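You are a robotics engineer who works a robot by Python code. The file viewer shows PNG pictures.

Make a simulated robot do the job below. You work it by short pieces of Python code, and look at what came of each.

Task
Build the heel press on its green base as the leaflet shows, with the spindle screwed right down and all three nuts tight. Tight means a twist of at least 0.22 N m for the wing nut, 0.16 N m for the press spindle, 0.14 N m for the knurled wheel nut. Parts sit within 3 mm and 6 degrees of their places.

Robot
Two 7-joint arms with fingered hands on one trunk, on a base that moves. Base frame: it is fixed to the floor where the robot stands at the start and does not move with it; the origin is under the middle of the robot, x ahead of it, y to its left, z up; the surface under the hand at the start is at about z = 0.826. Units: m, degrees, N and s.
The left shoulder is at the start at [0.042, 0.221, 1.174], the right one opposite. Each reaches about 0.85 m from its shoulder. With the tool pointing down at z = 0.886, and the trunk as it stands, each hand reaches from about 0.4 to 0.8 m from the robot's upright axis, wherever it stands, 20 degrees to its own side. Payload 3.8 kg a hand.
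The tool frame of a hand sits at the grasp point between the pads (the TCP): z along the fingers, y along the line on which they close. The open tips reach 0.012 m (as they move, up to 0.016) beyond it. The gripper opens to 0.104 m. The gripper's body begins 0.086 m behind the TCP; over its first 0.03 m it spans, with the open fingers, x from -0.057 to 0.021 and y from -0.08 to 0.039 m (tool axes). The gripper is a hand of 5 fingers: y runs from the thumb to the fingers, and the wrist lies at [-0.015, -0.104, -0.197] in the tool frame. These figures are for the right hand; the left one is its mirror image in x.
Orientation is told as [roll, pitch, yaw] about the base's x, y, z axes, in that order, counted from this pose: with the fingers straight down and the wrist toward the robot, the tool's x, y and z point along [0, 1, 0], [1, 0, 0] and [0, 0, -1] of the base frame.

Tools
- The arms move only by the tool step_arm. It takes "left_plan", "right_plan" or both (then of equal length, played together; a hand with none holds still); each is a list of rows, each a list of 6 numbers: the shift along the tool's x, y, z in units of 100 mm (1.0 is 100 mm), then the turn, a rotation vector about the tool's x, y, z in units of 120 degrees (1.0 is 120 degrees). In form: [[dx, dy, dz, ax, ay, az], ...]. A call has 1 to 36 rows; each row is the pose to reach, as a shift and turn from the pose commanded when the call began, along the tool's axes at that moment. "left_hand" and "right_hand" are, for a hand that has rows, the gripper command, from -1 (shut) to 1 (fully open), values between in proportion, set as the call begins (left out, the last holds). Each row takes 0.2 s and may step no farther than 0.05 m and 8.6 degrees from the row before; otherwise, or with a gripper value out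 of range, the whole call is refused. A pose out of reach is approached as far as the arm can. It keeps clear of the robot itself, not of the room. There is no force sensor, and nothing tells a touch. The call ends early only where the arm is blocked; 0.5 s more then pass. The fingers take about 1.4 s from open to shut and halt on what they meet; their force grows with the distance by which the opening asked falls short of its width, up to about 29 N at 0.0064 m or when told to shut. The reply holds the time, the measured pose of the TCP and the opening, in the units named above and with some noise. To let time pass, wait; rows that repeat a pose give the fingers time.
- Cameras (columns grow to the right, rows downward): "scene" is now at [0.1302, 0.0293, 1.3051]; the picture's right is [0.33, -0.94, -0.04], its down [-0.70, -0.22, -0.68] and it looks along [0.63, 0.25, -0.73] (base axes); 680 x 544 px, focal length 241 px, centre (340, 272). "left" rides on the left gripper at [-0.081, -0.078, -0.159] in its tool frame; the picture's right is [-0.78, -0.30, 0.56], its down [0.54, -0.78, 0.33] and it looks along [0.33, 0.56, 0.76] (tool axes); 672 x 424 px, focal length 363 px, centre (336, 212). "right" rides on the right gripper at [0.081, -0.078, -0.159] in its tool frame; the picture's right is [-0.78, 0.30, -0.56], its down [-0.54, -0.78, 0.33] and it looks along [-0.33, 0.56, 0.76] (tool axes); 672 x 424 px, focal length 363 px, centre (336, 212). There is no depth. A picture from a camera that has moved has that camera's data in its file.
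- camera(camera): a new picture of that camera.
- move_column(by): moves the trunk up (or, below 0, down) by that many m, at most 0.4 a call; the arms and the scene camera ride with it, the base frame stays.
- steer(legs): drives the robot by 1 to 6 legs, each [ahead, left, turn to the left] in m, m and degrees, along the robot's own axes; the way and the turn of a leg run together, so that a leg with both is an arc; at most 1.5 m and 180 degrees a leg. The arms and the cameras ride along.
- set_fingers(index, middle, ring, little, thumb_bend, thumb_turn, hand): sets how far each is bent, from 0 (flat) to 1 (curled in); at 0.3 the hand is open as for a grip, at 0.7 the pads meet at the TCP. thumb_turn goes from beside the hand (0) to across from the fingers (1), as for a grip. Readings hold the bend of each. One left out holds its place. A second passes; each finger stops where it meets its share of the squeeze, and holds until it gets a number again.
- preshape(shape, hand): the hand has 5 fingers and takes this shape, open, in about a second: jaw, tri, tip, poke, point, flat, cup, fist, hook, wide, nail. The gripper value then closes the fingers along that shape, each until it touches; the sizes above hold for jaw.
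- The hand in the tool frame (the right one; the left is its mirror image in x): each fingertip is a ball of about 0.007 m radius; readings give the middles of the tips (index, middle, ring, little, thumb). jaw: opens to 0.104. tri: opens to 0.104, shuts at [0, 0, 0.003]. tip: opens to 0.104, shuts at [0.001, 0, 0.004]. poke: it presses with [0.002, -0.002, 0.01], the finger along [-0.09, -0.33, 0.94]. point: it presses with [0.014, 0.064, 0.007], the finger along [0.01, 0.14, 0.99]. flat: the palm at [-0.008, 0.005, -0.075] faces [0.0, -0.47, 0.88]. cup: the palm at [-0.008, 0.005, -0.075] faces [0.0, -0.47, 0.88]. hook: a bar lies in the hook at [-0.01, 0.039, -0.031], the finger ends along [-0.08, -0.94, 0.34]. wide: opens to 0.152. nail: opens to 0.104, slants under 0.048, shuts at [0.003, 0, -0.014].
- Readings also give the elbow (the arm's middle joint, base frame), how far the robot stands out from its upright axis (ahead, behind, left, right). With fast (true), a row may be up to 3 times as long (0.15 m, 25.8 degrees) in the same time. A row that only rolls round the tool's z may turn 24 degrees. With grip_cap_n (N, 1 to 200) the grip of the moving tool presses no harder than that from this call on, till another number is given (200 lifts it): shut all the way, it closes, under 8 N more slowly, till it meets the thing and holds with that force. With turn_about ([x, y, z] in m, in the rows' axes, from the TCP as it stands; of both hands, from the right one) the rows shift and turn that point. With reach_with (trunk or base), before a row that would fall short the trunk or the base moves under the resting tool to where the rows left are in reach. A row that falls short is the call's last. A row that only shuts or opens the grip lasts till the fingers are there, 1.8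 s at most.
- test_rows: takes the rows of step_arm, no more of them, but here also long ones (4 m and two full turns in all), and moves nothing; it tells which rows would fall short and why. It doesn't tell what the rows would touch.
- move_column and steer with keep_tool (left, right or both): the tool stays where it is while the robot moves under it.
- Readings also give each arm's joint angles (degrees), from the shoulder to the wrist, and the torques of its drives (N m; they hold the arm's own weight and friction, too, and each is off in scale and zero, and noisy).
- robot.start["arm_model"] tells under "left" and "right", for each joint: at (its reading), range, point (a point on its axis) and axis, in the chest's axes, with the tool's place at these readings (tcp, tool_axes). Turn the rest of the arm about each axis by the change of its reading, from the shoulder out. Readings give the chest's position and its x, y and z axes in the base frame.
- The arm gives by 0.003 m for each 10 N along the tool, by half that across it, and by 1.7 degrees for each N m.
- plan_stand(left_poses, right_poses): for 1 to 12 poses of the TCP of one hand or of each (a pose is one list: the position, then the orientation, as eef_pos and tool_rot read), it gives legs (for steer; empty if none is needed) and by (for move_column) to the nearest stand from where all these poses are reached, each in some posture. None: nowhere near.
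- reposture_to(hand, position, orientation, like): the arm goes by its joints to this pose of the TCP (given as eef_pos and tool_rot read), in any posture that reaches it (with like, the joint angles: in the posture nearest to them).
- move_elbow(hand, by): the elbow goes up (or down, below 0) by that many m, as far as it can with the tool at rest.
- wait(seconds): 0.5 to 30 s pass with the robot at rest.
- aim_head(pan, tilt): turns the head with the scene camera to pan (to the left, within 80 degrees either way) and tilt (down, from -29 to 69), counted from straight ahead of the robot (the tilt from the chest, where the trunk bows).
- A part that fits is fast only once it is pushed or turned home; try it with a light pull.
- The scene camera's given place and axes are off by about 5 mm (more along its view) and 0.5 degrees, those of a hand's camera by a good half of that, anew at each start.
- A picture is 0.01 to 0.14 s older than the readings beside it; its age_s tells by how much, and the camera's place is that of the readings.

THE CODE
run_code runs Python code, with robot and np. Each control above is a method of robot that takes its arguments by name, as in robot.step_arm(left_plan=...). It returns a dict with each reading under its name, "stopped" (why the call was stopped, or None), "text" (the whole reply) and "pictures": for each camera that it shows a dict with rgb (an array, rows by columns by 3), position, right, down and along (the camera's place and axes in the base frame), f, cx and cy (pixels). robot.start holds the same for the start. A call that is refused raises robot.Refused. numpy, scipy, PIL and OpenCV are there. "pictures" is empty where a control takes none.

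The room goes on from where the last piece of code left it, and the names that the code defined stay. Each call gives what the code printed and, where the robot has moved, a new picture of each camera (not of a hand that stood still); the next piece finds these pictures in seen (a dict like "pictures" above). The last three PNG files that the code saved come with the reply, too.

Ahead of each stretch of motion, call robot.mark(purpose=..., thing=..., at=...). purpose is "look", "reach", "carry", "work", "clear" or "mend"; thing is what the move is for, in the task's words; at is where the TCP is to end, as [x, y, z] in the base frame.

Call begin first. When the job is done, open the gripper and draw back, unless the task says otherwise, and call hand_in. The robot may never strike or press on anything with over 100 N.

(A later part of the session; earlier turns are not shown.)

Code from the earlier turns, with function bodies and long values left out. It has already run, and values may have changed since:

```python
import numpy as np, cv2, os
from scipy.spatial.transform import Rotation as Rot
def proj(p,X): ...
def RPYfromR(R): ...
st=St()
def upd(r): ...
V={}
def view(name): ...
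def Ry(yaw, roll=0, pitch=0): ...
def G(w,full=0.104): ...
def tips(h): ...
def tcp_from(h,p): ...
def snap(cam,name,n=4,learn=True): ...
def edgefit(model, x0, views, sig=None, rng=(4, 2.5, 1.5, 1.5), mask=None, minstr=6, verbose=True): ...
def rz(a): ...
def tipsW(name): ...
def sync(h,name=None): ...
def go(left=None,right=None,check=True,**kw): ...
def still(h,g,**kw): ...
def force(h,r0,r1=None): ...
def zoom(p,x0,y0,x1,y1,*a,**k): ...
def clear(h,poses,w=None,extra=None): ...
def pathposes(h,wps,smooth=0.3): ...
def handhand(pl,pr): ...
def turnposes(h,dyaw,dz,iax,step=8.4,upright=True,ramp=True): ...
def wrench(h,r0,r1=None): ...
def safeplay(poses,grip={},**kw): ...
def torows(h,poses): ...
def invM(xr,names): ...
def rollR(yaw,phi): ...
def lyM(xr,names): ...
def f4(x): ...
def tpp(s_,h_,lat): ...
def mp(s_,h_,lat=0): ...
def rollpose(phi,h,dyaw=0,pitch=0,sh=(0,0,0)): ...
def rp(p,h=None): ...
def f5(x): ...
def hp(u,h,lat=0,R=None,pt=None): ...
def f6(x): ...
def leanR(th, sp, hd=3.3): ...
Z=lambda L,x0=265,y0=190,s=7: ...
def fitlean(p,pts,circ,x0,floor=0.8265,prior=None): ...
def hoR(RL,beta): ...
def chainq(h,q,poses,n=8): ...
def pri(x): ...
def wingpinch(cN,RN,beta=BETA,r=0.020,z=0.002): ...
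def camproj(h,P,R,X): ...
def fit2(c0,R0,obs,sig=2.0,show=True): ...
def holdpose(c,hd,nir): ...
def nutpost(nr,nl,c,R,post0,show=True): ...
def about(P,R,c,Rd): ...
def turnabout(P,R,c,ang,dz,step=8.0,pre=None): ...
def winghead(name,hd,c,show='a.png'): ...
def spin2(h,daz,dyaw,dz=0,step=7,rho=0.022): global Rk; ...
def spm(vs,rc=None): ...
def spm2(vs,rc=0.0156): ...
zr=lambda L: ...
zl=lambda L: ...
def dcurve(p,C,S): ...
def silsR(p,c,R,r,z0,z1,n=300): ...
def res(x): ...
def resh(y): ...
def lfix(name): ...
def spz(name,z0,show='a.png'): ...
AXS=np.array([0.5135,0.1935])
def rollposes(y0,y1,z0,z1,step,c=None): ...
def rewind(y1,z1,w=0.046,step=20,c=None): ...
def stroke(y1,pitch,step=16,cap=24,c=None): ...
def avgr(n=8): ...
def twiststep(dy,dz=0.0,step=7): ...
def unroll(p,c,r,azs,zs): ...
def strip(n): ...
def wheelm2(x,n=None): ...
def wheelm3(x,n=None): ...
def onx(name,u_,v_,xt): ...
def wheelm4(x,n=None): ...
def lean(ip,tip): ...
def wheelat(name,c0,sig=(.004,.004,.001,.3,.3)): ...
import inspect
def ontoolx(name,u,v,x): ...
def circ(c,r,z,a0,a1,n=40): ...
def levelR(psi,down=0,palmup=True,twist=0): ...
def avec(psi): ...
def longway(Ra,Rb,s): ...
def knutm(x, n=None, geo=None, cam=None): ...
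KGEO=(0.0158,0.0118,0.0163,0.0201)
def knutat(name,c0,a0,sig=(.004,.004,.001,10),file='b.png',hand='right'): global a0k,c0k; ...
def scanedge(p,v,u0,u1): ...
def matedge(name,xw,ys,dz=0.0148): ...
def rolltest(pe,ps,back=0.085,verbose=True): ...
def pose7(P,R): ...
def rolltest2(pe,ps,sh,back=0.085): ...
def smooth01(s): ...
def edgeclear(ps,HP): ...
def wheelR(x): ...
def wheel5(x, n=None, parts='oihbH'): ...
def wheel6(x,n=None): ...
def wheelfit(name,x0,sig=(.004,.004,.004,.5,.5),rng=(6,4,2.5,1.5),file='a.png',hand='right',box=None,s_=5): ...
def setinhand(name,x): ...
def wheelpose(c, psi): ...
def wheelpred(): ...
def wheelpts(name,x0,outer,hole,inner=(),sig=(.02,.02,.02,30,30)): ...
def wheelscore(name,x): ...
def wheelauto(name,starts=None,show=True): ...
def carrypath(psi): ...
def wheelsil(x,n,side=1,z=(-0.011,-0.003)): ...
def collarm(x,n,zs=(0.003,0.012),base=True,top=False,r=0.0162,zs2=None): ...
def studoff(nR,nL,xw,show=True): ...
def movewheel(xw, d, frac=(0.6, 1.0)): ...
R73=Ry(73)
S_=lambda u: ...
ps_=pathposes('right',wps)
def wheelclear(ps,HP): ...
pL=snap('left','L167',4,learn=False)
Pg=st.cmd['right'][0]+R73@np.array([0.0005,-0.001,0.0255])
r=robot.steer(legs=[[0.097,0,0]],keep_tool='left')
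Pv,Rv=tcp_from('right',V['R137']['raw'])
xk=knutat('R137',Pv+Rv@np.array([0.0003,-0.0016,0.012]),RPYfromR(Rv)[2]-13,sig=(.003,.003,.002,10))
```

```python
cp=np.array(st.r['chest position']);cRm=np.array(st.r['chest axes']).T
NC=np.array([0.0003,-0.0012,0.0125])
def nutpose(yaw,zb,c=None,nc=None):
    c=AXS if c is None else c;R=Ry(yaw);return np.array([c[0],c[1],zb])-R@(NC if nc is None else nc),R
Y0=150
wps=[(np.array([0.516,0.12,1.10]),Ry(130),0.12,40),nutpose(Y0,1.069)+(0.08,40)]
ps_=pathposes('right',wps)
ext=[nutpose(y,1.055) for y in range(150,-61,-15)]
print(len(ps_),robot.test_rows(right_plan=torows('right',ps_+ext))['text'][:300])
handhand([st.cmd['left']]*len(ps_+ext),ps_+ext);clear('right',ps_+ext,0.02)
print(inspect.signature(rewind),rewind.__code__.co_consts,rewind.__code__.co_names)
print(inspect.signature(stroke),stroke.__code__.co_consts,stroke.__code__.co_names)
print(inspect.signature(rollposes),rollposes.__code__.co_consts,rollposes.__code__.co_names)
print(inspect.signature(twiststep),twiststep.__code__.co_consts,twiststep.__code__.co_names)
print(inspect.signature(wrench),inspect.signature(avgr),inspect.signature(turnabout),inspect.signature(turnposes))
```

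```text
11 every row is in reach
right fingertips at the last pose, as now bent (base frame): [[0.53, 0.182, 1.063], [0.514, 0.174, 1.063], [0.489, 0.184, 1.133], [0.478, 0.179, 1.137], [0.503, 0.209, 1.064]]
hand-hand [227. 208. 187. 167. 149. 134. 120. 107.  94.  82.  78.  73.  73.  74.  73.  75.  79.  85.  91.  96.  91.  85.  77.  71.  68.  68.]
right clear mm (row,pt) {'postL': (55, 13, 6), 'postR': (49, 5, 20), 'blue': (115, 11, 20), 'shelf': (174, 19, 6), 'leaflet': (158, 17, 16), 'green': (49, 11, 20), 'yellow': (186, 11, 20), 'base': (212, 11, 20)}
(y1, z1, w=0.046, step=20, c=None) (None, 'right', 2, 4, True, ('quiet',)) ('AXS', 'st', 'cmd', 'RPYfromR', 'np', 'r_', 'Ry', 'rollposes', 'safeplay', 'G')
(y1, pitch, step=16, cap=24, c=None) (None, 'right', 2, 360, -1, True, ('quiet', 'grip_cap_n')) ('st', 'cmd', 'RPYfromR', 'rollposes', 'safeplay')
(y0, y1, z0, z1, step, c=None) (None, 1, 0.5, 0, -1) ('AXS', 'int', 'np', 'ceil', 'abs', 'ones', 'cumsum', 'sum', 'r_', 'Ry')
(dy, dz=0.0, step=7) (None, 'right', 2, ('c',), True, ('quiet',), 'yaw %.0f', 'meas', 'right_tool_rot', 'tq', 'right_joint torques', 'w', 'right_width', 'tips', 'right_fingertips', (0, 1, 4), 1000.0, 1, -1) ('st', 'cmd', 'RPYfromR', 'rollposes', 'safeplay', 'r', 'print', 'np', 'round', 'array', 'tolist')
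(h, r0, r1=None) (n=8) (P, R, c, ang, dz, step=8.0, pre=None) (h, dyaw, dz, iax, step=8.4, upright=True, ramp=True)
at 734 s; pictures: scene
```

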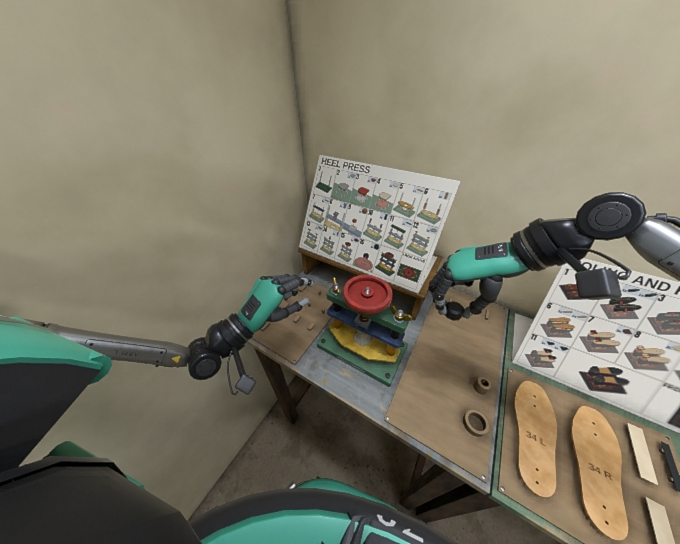

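```python
r=safeplay({'right':ps_})
tips('right')
snap('right','R138',4,learn=False);pL=snap('left','L169',5,learn=False)
Pv,Rv=tcp_from('right',V['R138']['raw'])
xk=knutat('R138',Pv+Rv@NC,RPYfromR(Rv)[2]-11,sig=(.003,.003,.001,10))
zoom(pL,420,110,560,230,8,'a.png',gamma=0.6)
```

```text
t=736.5 stopped=None
 right pos [0.5115 0.1944 1.0819] rot [0.3, 0.2, 149.8] w 0.0202 err(mm) [-1.1  0.   0.4] (deg) [-0.4 -0.  -0.2]
   q [77.7, -1.8, -67.3, 51.3, 101.8, -95.3, -82.1] tq [25.62, -0.29, 8.5, 3.94, 1.0, 0.34, 0.22] elbow [0.4368, -0.1239, 1.2423]
 TEXT: ["right joints allow a turn about the tool's z of: [220.0, -20.0]"]
right tri w 0.0202 bend [0.62, 0.63, 1.0, 1.0, 0.6, 1.0] tips [[0.0089, 0.0155, 0.0037], [-0.0075, 0.016, 0.0036], [-0.0248, -0.0055, -0.0661], [-0.0367, -0.0068, -0.0703], [0.0002, -0.0202, 0.0023]]
fit [  0.5117   0.1946   1.0686 138.7635] n {'R138': 112} med 0.57
nut bottom in tool [-0.0004  0.0001  0.0138]
at 737 s; pictures: scene, right, b.png, a.png
```

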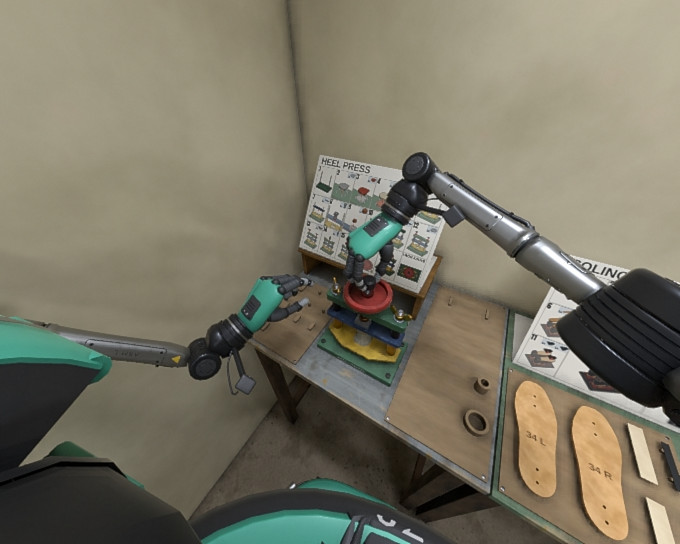

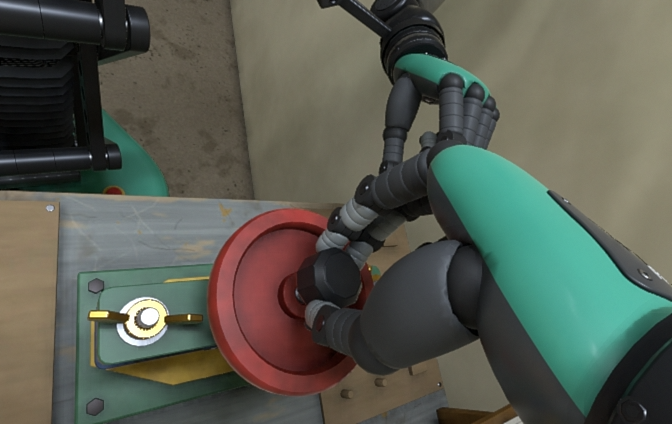

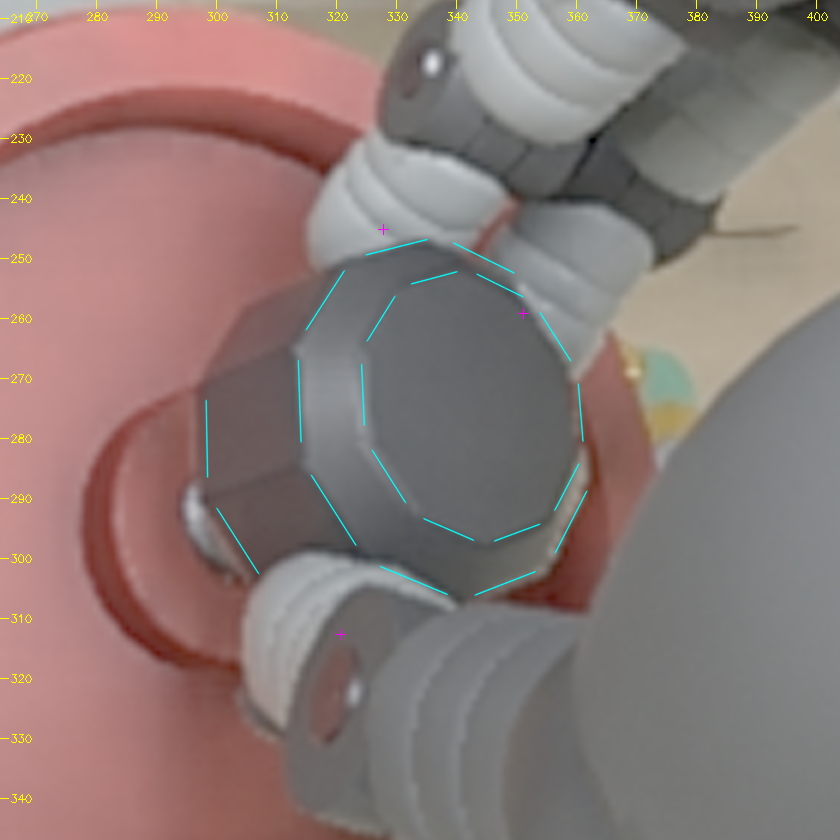

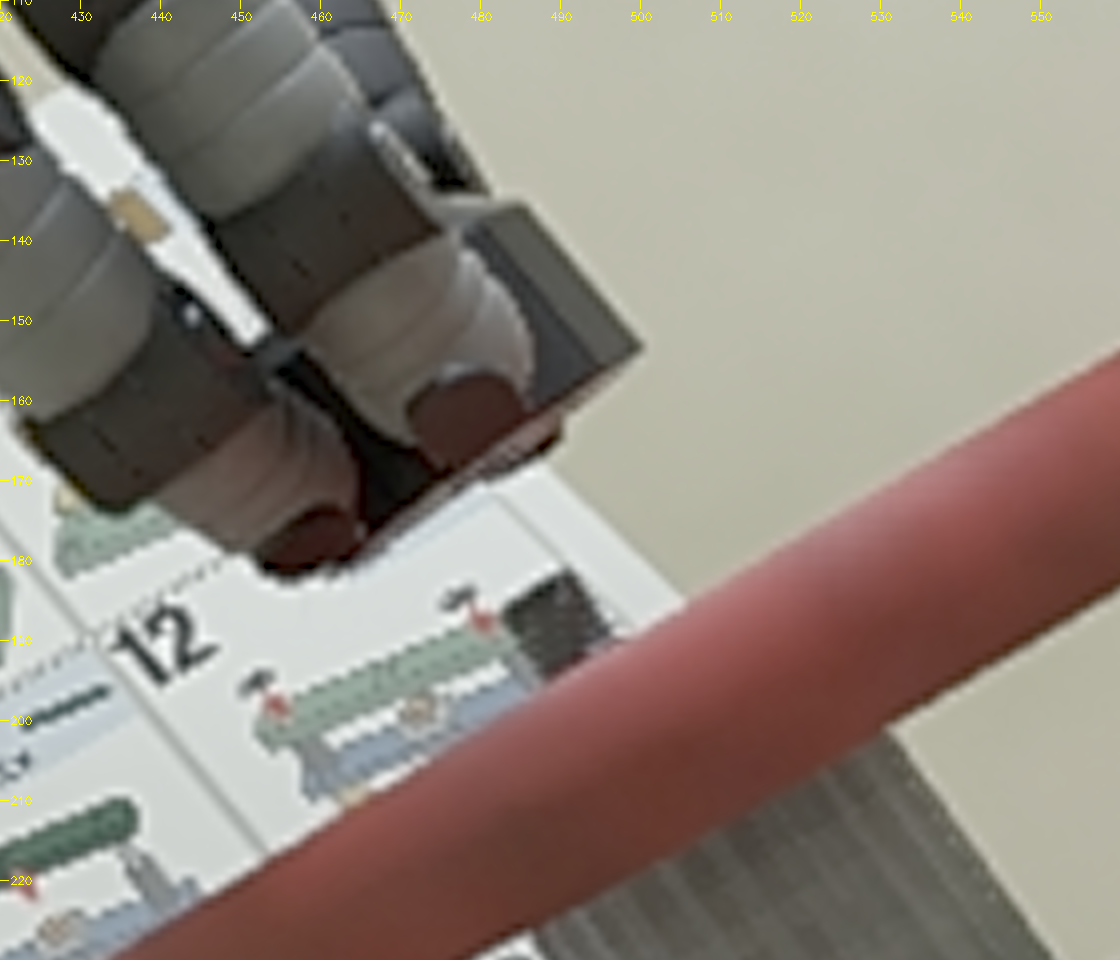

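```python
def knut6(x,cam,xref):
    # x: bottom centre, heading, tilt x, tilt y ; edges chosen by visibility at xref
    R_,Rt,hw,ht=KGEO;T=Rot.from_rotvec(np.radians([x[4],x[5],0])).as_matrix()
    a=np.radians(x[3]+36*np.arange(11));U=np.c_[np.cos(a),np.sin(a),0*a];out=[]
    sg=lambda P,Q:x[:3]+(P+np.linspace(.15,.85,6)[:,None]*(Q-P))@T.T
    Z=np.array([0,0,1.]);d=cam-(xref[:3]+Z*.012);d/=np.linalg.norm(d)
    for i in range(10):
        A,B=U[i],U[i+1];am=np.radians(xref[3]+36*i+18);m0=np.array([np.cos(am),np.sin(am),0])
        out.append(sg(A*Rt+Z*ht,B*Rt+Z*ht))
        if d@(m0+Z)>0.45: out.append(sg(A*R_+Z*hw,B*R_+Z*hw))
        if d@m0>0.15:
            out.append(sg(A*R_,B*R_))
            a1=np.radians(xref[3]+36*i-18)
            if d@np.array([np.cos(a1),np.sin(a1),0])>0.15: out.append(sg(A*R_,A*R_+Z*hw))
    return out
def fingermask(name,rad=19):
    p=view(name);uv=proj(p,tipsW(name)[[4]])[0]
    return lambda q: np.linalg.norm(q-(uv+[0,4]),axis=-1)>rad
def knutfit(name,x0,sig=(.003,.003,.0015,10,6,6),show=True):
    p=view(name);cam=np.array(p['position']);x0=np.array(x0,float)
    uvT=proj(p,tipsW(name)[[4]])[0]+[0,4]
    keep=[np.linalg.norm(proj(p,c)-uvT,axis=1).min()>17 for c in knut6(x0,cam,x0)]
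    md=lambda x,n=None:[c for c,k in zip(knut6(x,cam,x0),keep) if k]
    x=edgefit(md,x0,{name:p},sig=list(sig),rng=(4,3,2,1.5),minstr=3)
    if show:
        u,v=proj(p,x[None,:3]+[0,0,.012])[0];zoom(p,u-55,v-55,u+55,min(v+55,424),7,'b.png',gamma=0.45,marks=md(x))
    return x
xk6=knutfit('R138',np.r_[xk,0,0])
Pv,Rv=tcp_from('right',V['R138']['raw']);print('in tool',np.round(Rv.T@(xk6[:3]-Pv),4))
st.wo=(-95,60);st.wi=(-85,50);st.ww=(-120,-75);st.hub=None
def wheeltop(name,x0=None):
    p=view(name);x0=np.r_[AXS[:2],1.0535,0,0] if x0 is None else x0
    st.waz=np.degrees(np.arctan2(*(np.array(p['position'])-x0[:3])[[1,0]]));az=st.waz
    def md(x,n=None):
        C=lambda r,z,a0,a1,k:x[:3]+circ((0,0),r,z,az+a0,az+a1,k)
        return [C(0.0516,0,-110,70,70),C(0.0435,0,-110,70,70),C(0.0416,-0.0097,-115,-70,14)]
    x=edgefit(md,x0[:3],{name:p},sig=[.004,.004,.003],rng=(5,3,2,1.5));zoom(p,190,190,390,410,4.5,'c.png',gamma=0.6,marks=md(x));return x
xt=wheeltop('R138');print('nut bottom - wheel',np.round((xk6[:3]-xt)*1000,1))
```

```text
fit [  0.5127   0.1914   1.0712 138.2673  -4.255   -1.2516] n {'R138': 129} med 0.25
in tool [ 0.0019 -0.0024  0.0111]
fit [0.515  0.1926 1.053 ] n {'R138': 154} med 0.12
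nut bottom - wheel [-2.3 -1.2 18.3]
at 737 s; pictures: b.png, c.png
```

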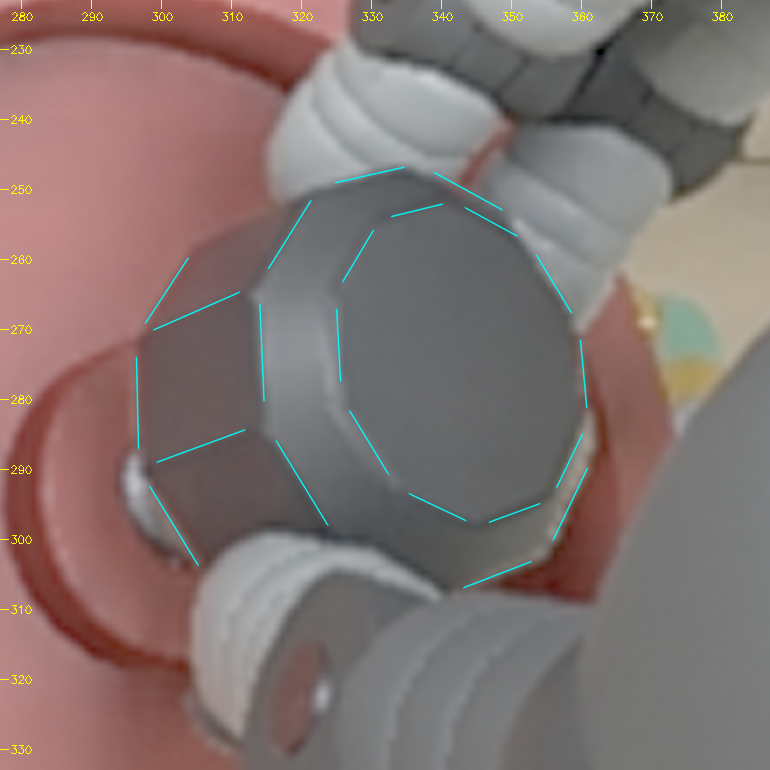

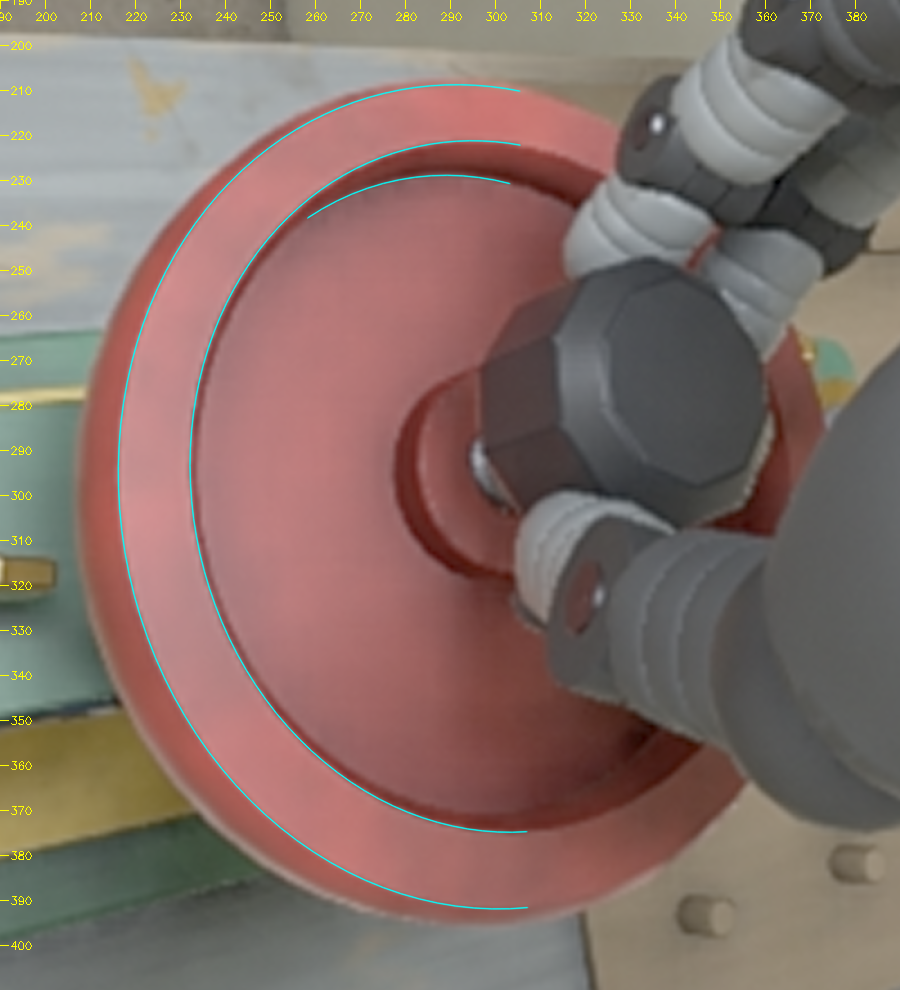

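```python
def movenut(name,x6,d,tilt=None):
    P,R=st.cmd['right'];Pv,Rv=tcp_from('right',V[name]['raw']);ct=Rv.T@(x6[:3]-Pv)
    tl=x6[4:6] if tilt is None else tilt
    Rn=Rot.from_rotvec(np.radians([-tl[0],-tl[1],0])).as_matrix()@R
    return P+R@ct+np.array(d)-Rn@ct,Rn
Pv,Rv=tcp_from('right',V['R138']['raw']);st.nc=Rv.T@(xk6[:3]-Pv);st.nT=Rv.T@Rot.from_rotvec(np.radians([xk6[4],xk6[5],0])).as_matrix()@rz(xk6[3])
def nutpred(name):
    Pv,Rv=tcp_from('right',V[name]['raw']);M=Rv@st.nT;n=M[:,2];t_=np.degrees([-np.arcsin(n[1]),np.arcsin(n[0])])
    M2=Rot.from_rotvec(np.radians([t_[0],t_[1],0])).as_matrix().T@M
    return np.r_[Pv+Rv@st.nc,np.degrees(np.arctan2(M2[1,0],M2[0,0])),t_]
print(np.round(nutpred('R138'),4))
P_,R_=movenut('R138',xk6,[0.0023,0.0023,-0.009],tilt=(-4.5,-1.3))
go(right=[(P_,R_,0.02,12)])
snap('right','R139',4,learn=False);pL=snap('left','L170',5,learn=False)
xk6=knutfit('R139',nutpred('R139'));xt=wheeltop('R139');print('nut bottom - wheel',np.round((xk6[:3]-xt)*1000,1))
zoom(pL,440,130,540,220,11,'a.png',gamma=0.6)
```

```text
[  0.5127   0.1914   1.0712 138.2673  -4.2547  -1.2504]
t=737.7 stopped=None
 right pos [0.5156 0.1953 1.0725] rot [-3.1, -3.1, 149.9] w 0.0202 err(mm) [ 0.4 -0.5 -0.2] (deg) [-0.3 -0.2 -0.2]
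   q [75.0, 0.3, -65.6, 53.0, 102.3, -92.8, -85.0] tq [25.28, -1.4, 8.4, 4.12, 1.14, 0.21, 0.13] elbow [0.4419, -0.1329, 1.2292]
 TEXT: ["right joints allow a turn about the tool's z of: [230.0, -30.0]"]
fit [  0.5156   0.1926   1.0615 138.4981   0.78     0.6936] n {'R139': 118} med 0.26
fit [0.5155 0.1916 1.0521] n {'R139': 151} med 0.13
nut bottom - wheel [0.1 1.  9.4]
at 738 s; pictures: scene, right, b.png, c.png, a.png
```

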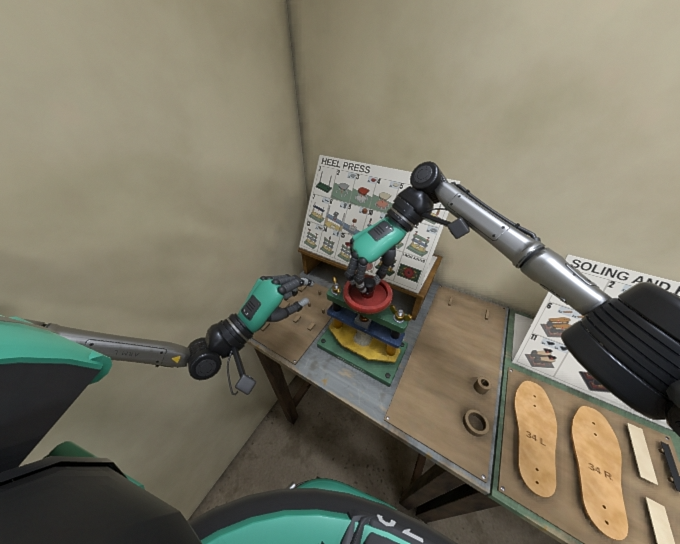

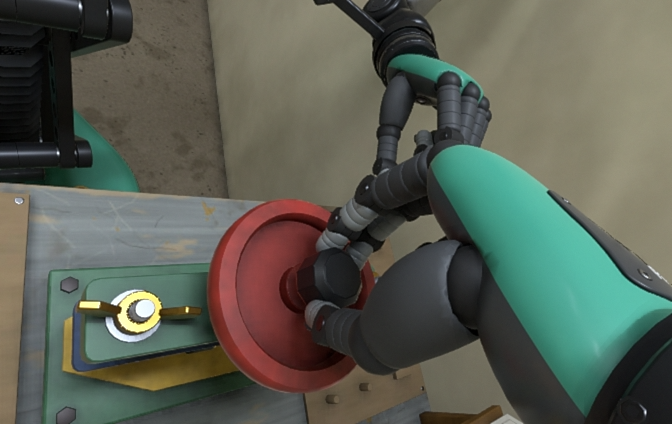

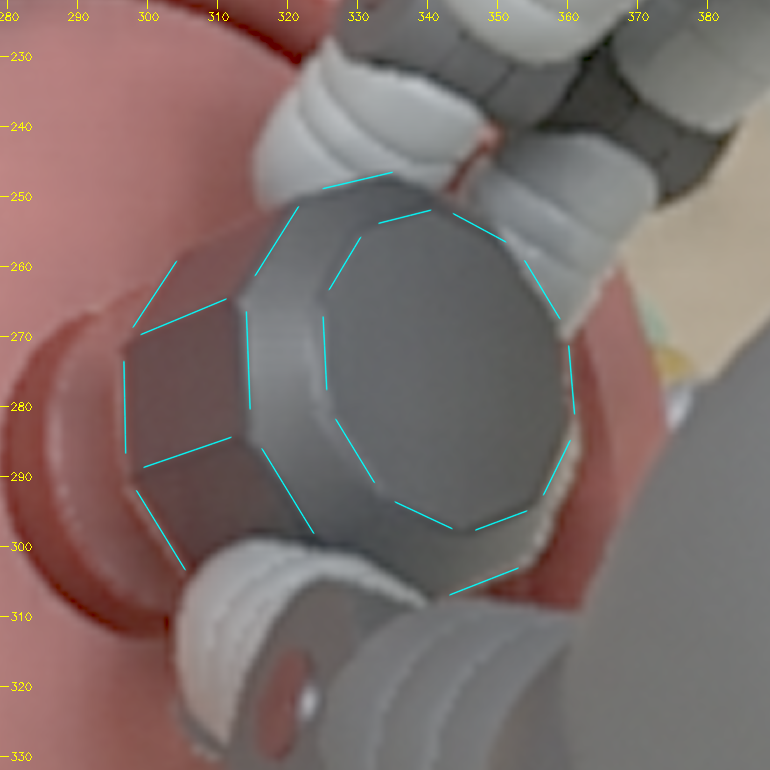

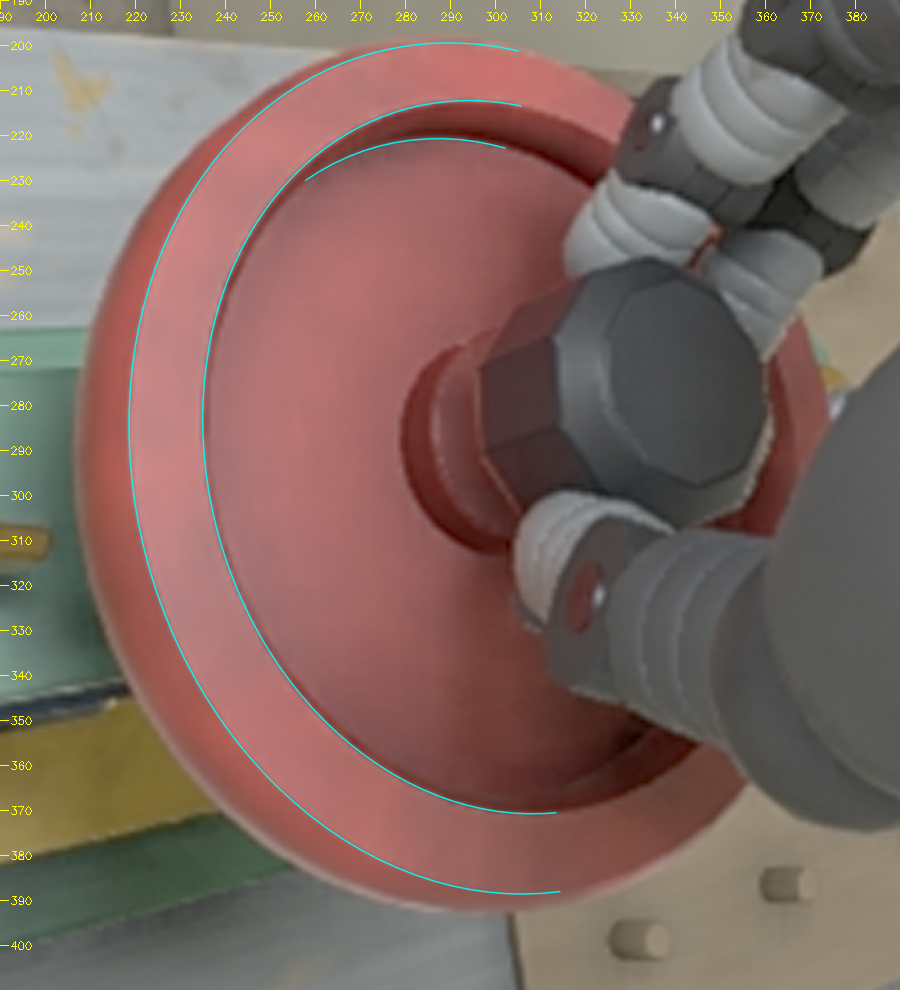

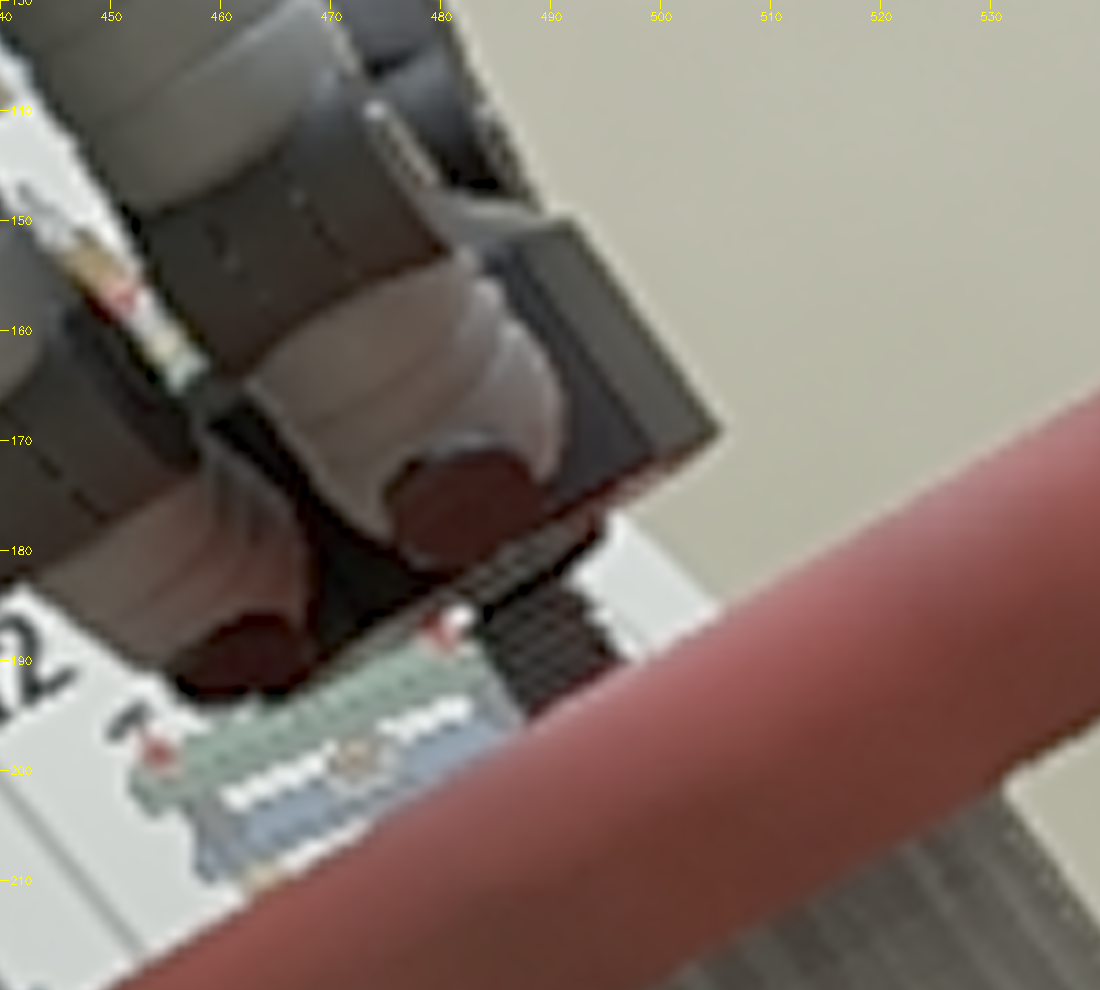

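```python
r_free=avgr(4) if False else st.r
P_,R_=st.cmd['right']
go(right=[(P_+[0.0001,-0.0004,-0.006],R_,0.008)])
print(force('right',r_free));tips('right')
snap('right','R140',4,learn=False);pL=snap('left','L171',5,learn=False)
xk6=knutfit('R140',nutpred('R140'));xt=wheeltop('R140');print('nut bottom - wheel',np.round((xk6[:3]-xt)*1000,1))
zoom(pL,440,130,540,220,11,'a.png',gamma=0.6)
```

```text
t=739.4 stopped=None
 right pos [0.5138 0.196  1.0667] rot [-3.1, -3.1, 149.9] w 0.0206 err(mm) [-1.5  0.6 -0. ] (deg) [-0.3 -0.2 -0.2]
   q [75.0, 0.8, -67.5, 53.1, 103.6, -91.6, -85.7] tq [26.58, 0.18, 9.36, 3.68, 0.73, 0.16, 0.21] elbow [0.4392, -0.1352, 1.23]
 TEXT: ["right joints allow a turn about the tool's z of: [230.0, -30.0]"]
[-2.6  1.9 -2.2]
right tri w 0.0206 bend [0.62, 0.62, 1.0, 1.0, 0.61, 1.0] tips [[0.0092, 0.0179, 0.004], [-0.0086, 0.0167, 0.0045], [-0.0248, -0.0055, -0.0661], [-0.0367, -0.0068, -0.0703], [0.0002, -0.0202, 0.0023]]
fit [  0.5138   0.1922   1.0558 138.0771  -0.3216  -0.3106] n {'R140': 117} med 0.26
fit [0.5143 0.192  1.053 ] n {'R140': 152} med 0.12
nut bottom - wheel [-0.5  0.2  2.8]
at 739 s; pictures: scene, right, b.png, c.png, a.png
```

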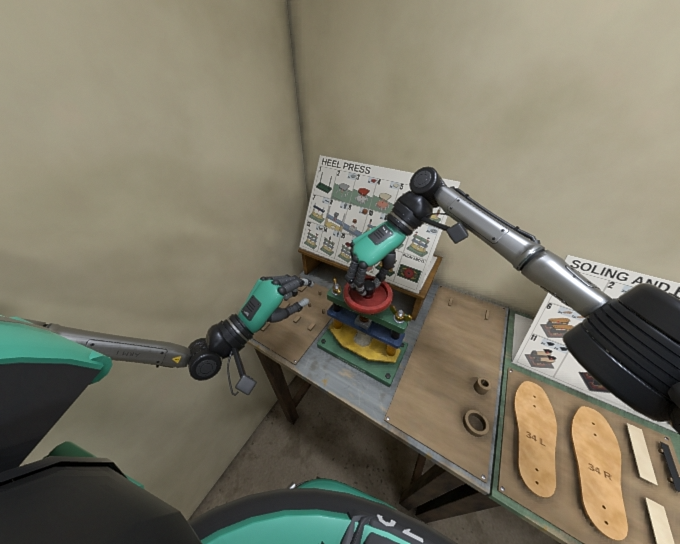

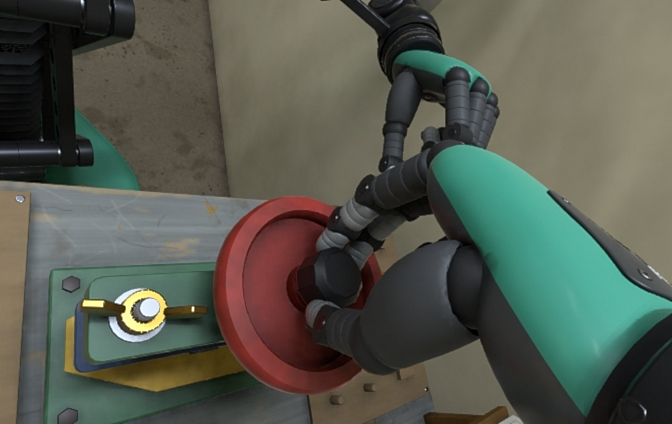

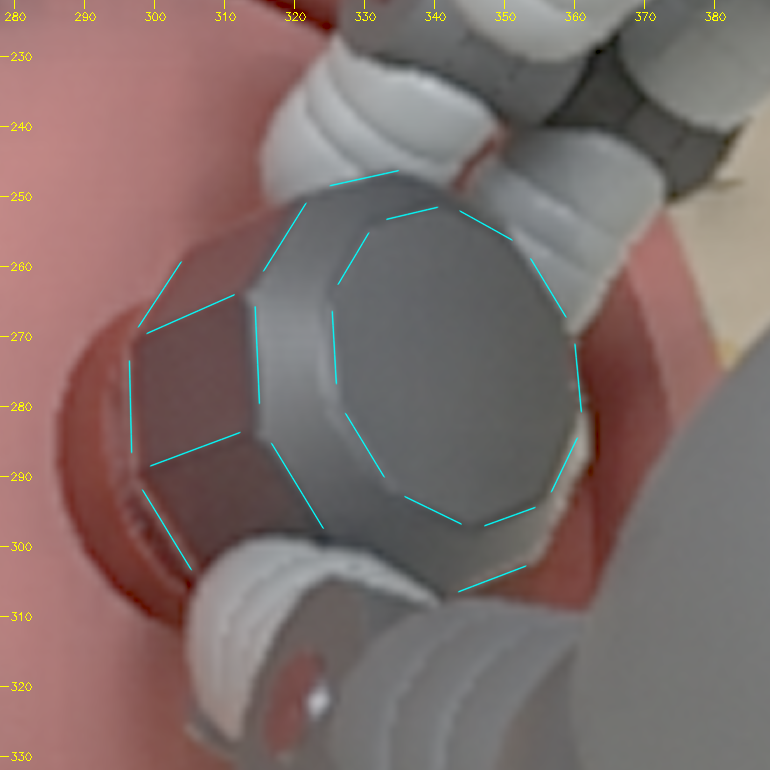

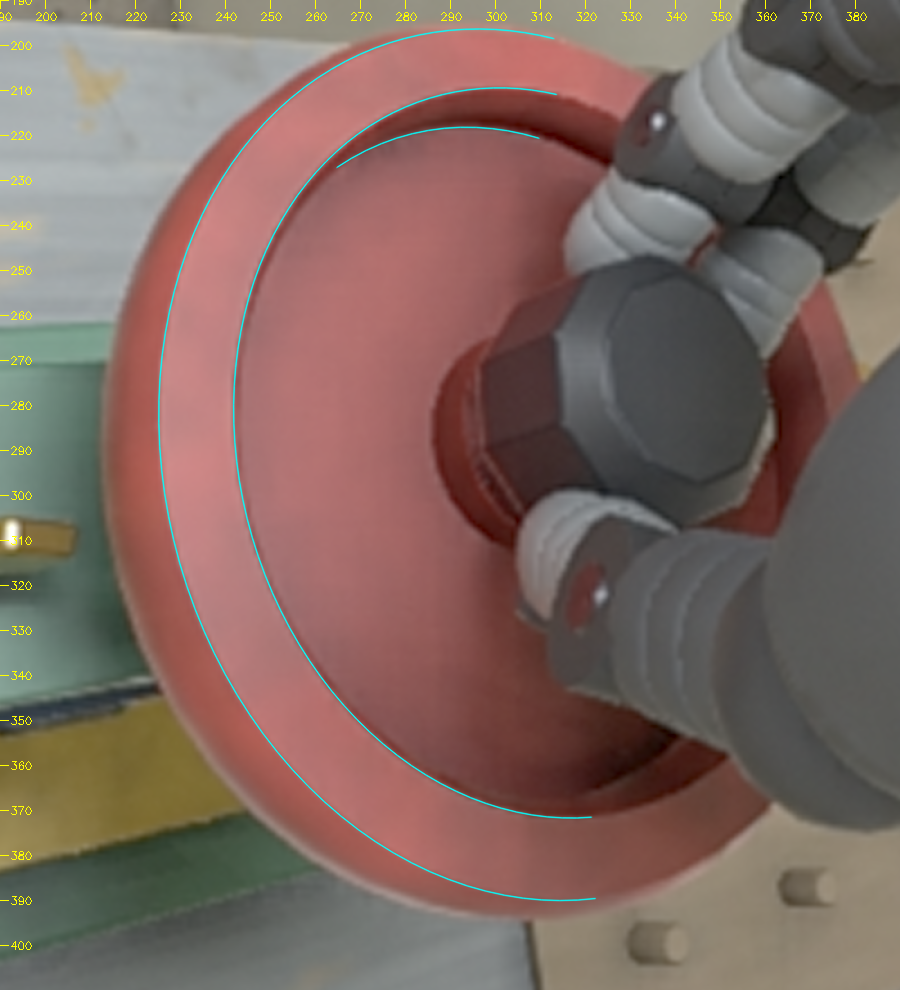

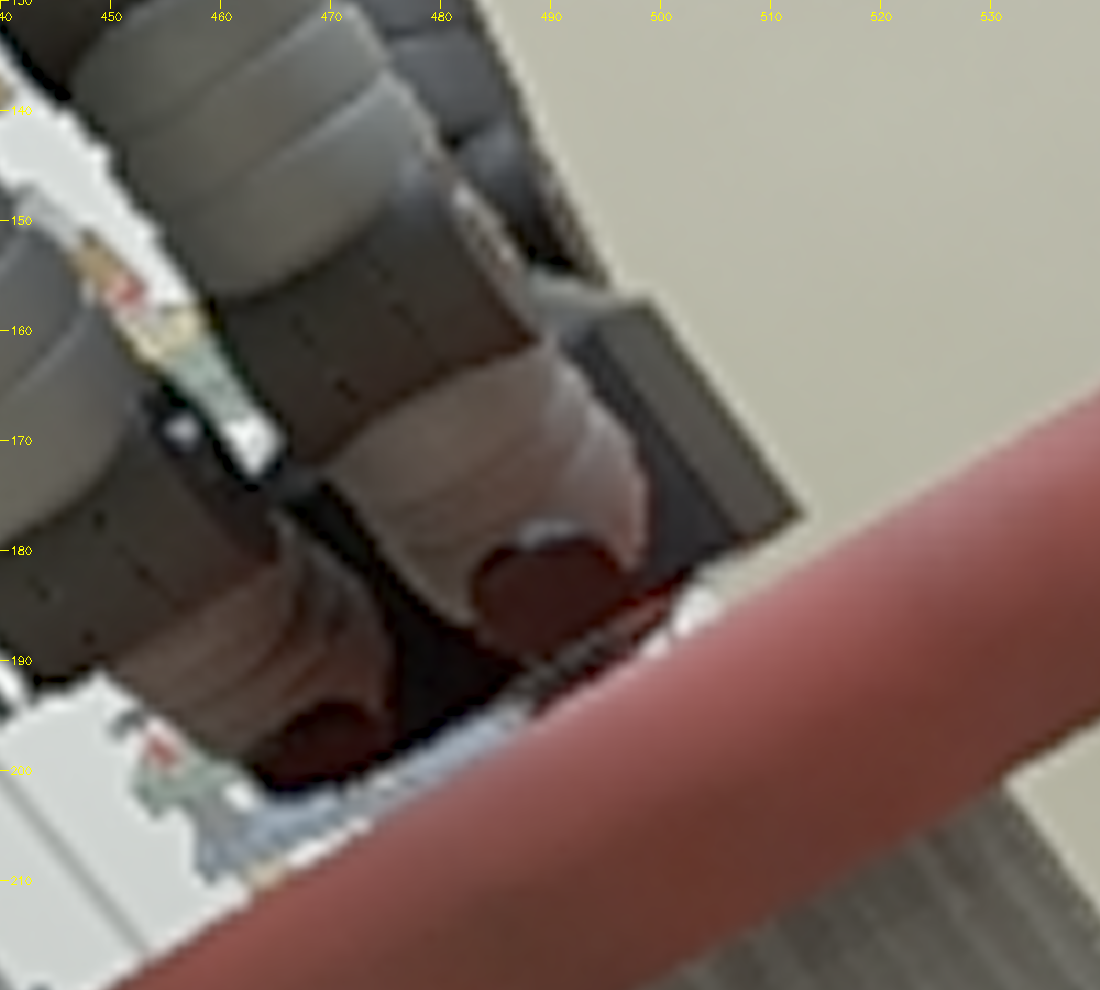

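```python
r_free2=st.r
P_,R_=st.cmd['right']
go(right=[(P_+[0.0003,0.0,-0.0025],R_,0.006)])
print(force('right',r_free),force('right',r_free2));tips('right')
snap('right','R141',4,learn=False);pL=snap('left','L172',5,learn=False)
xk6=knutfit('R141',nutpred('R141'));xt=wheeltop('R141');print('nut bottom - wheel',np.round((xk6[:3]-xt)*1000,1))
zoom(pL,440,130,540,220,11,'a.png',gamma=0.6)
```

```text
t=740.4 stopped=None
 right pos [0.5139 0.196  1.0662] rot [-3.1, -3.1, 149.8] w 0.0197 err(mm) [-1.7  0.6  2. ] (deg) [-0.3 -0.2 -0.3]
   q [75.0, 0.7, -67.5, 52.9, 103.5, -91.6, -85.7] tq [23.81, -0.9, 7.05, 3.16, 0.48, 0.27, 0.19] elbow [0.4392, -0.1352, 1.23]
 TEXT: ["right joints allow a turn about the tool's z of: [230.0, -30.0]"]
[-0.7  0.3  4. ] [ 1.9 -1.6  6.2]
right tri w 0.0197 bend [0.62, 0.62, 1.0, 1.0, 0.62, 1.0] tips [[0.0092, 0.0179, 0.004], [-0.0086, 0.0167, 0.0045], [-0.0248, -0.0055, -0.0661], [-0.0367, -0.0068, -0.0703], [-0.0012, -0.0193, 0.0029]]
fit [  0.5139   0.192    1.056  139.6722  -0.4828  -0.5173] n {'R141': 120} med 0.29
fit [0.5142 0.1921 1.0529] n {'R141': 152} med 0.12
nut bottom - wheel [-0.4 -0.1  3.1]
at 740 s; pictures: scene, b.png, c.png, a.png
```

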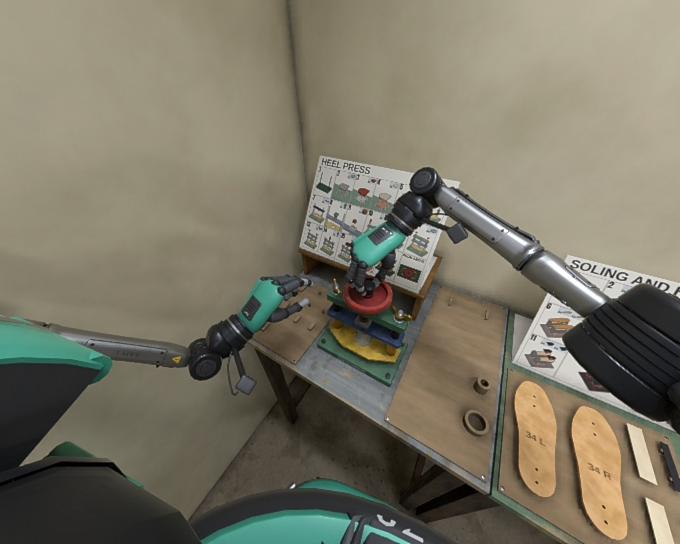

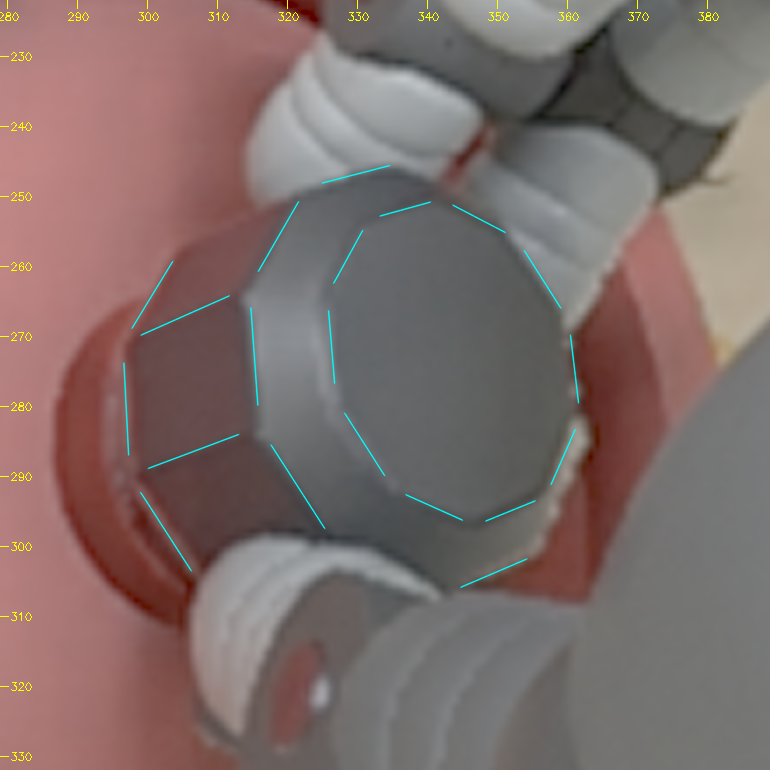

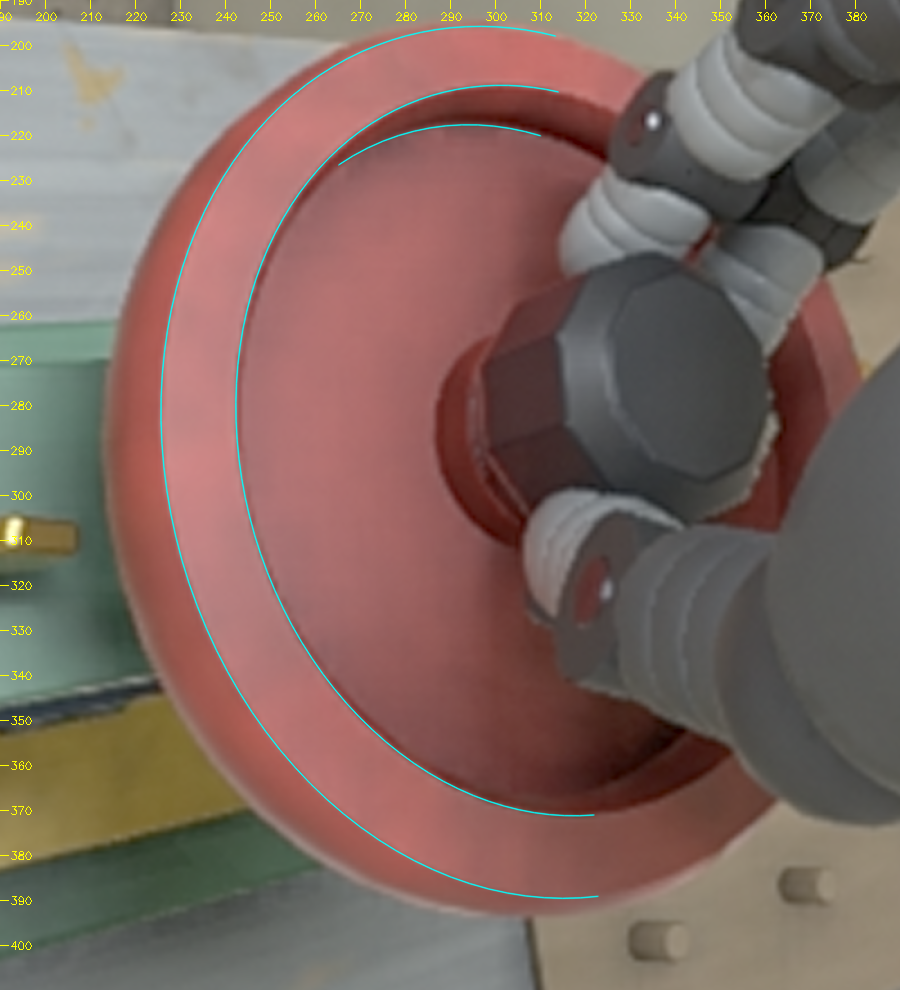

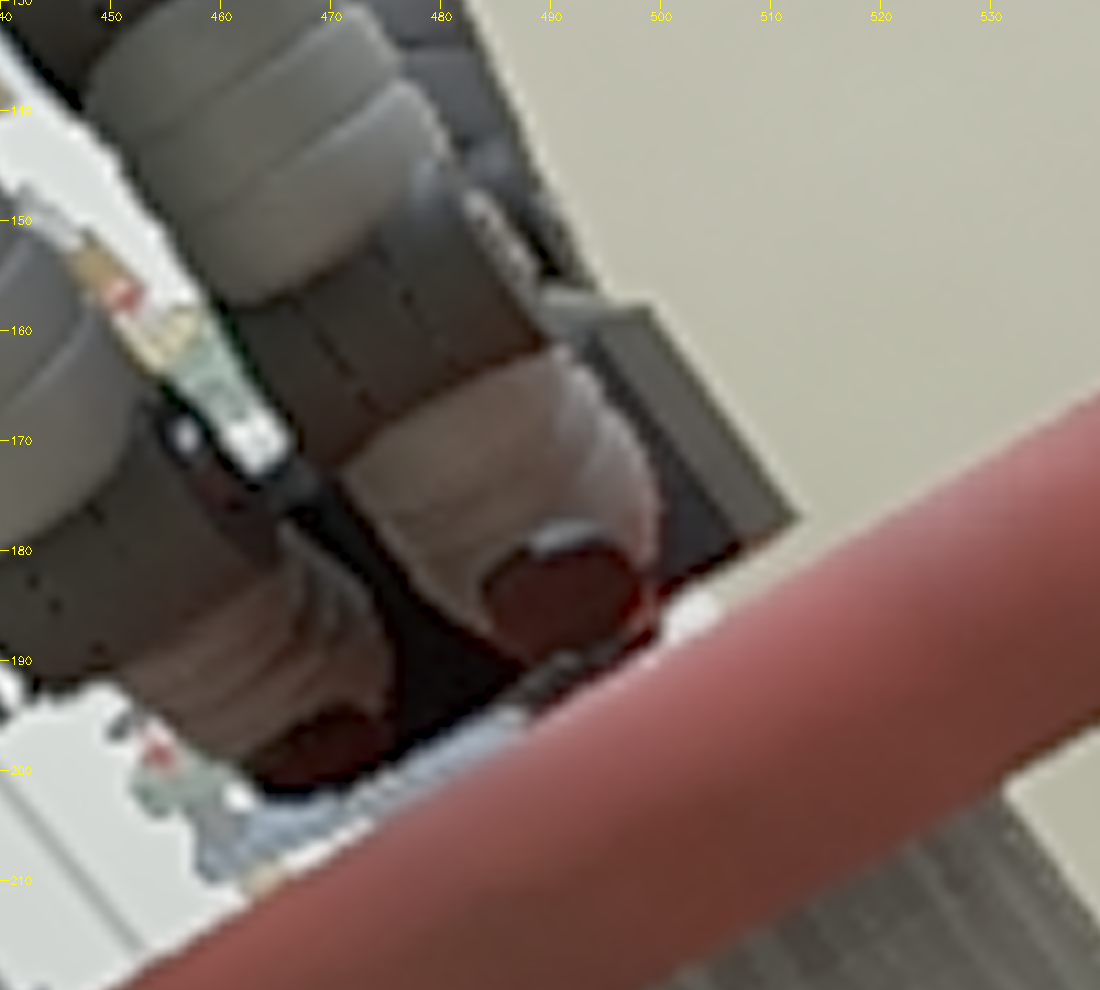

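```python
robot.mark(purpose='work',thing='knurled wheel nut',at=[float(AXS[0]),float(AXS[1]),1.062])
CK=np.array([0.5138,0.1928])
P_,R_=st.cmd['right'];Pv,Rv=tcp_from('right',V['R141']['raw']);nc_=Rv.T@(xk6[:3]-Pv)
c_now=P_+R_@nc_;print(np.round(c_now,4))
N=27;vv=np.minimum(1,np.minimum((np.arange(N)+1)/2,(N-np.arange(N))/2));uu=np.cumsum(vv)/vv.sum()
ps_=[]
for u in uu:
    Rn=rz(-210*u)@R_;b=min(1,u*3);c_=np.r_[c_now[:2]*(1-b)+CK*b,c_now[2]+0.0006*b-0.00073*u]
    ps_.append((c_-Rn@nc_,Rn))
print(max(np.degrees(Rot.from_matrix(a[1].T@b[1]).magnitude()) for a,b in zip(ps_,ps_[1:])),robot.test_rows(right_plan=torows('right',ps_))['text'][:120])
handhand([st.cmd['left']]*len(ps_),ps_)
r=safeplay({'right':ps_})
tips('right')
snap('right','R142',4,learn=False);pL=snap('left','L173',5,learn=False)
xk6=knutfit('R142',nutpred('R142'));xt=wheeltop('R142');print('nut bottom - wheel',np.round((xk6[:3]-xt)*1000,1))
zoom(pL,440,130,540,220,11,'a.png',gamma=0.6)
```

```text
[0.5163 0.1928 1.0542]
8.076923076923098 every row is in reach
right fingertips at the last pose, as now bent (base frame): [[0.529, 0.179, 1.06], [0.514, 0.171,
hand-hand [74. 74. 75. 75. 74. 73. 74. 75. 77. 80. 84. 87. 91. 94. 92. 83. 76. 73. 73. 75. 73. 69. 66. 64. 63. 63. 63.]
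t=746.3 stopped=None
 right pos [0.5137 0.1912 1.0648] rot [-3.1, -3.6, -60.1] w 0.0197 err(mm) [0.6 1.  0.7] (deg) [-0.1 -0.2 -0.2]
   q [93.3, -22.6, -102.9, 47.6, 77.9, -115.3, 139.5] tq [22.5, 1.81, 5.1, -2.59, -0.86, -2.55, 0.17] elbow [0.3857, -0.0325, 1.3]
 TEXT: ["right joints allow a turn about the tool's z of: [0.0, -220.0]"]
right tri w 0.0197 bend [0.64, 0.64, 1.0, 1.0, 0.62, 1.0] tips [[0.0084, 0.0158, 0.0045], [-0.009, 0.0151, 0.0037], [-0.0248, -0.0055, -0.0661], [-0.0367, -0.0068, -0.0703], [-0.0008, -0.0196, 0.0026]]
fit [  0.5129   0.1935   1.0531 -70.0934  -1.3905  -0.483 ] n {'R142': 115} med 0.35
fit [0.5139 0.1958 1.0528] n {'R142': 137} med 0.16
nut bottom - wheel [-1.  -2.2  0.3]
at 746 s; pictures: scene, right, b.png, c.png, a.png
```

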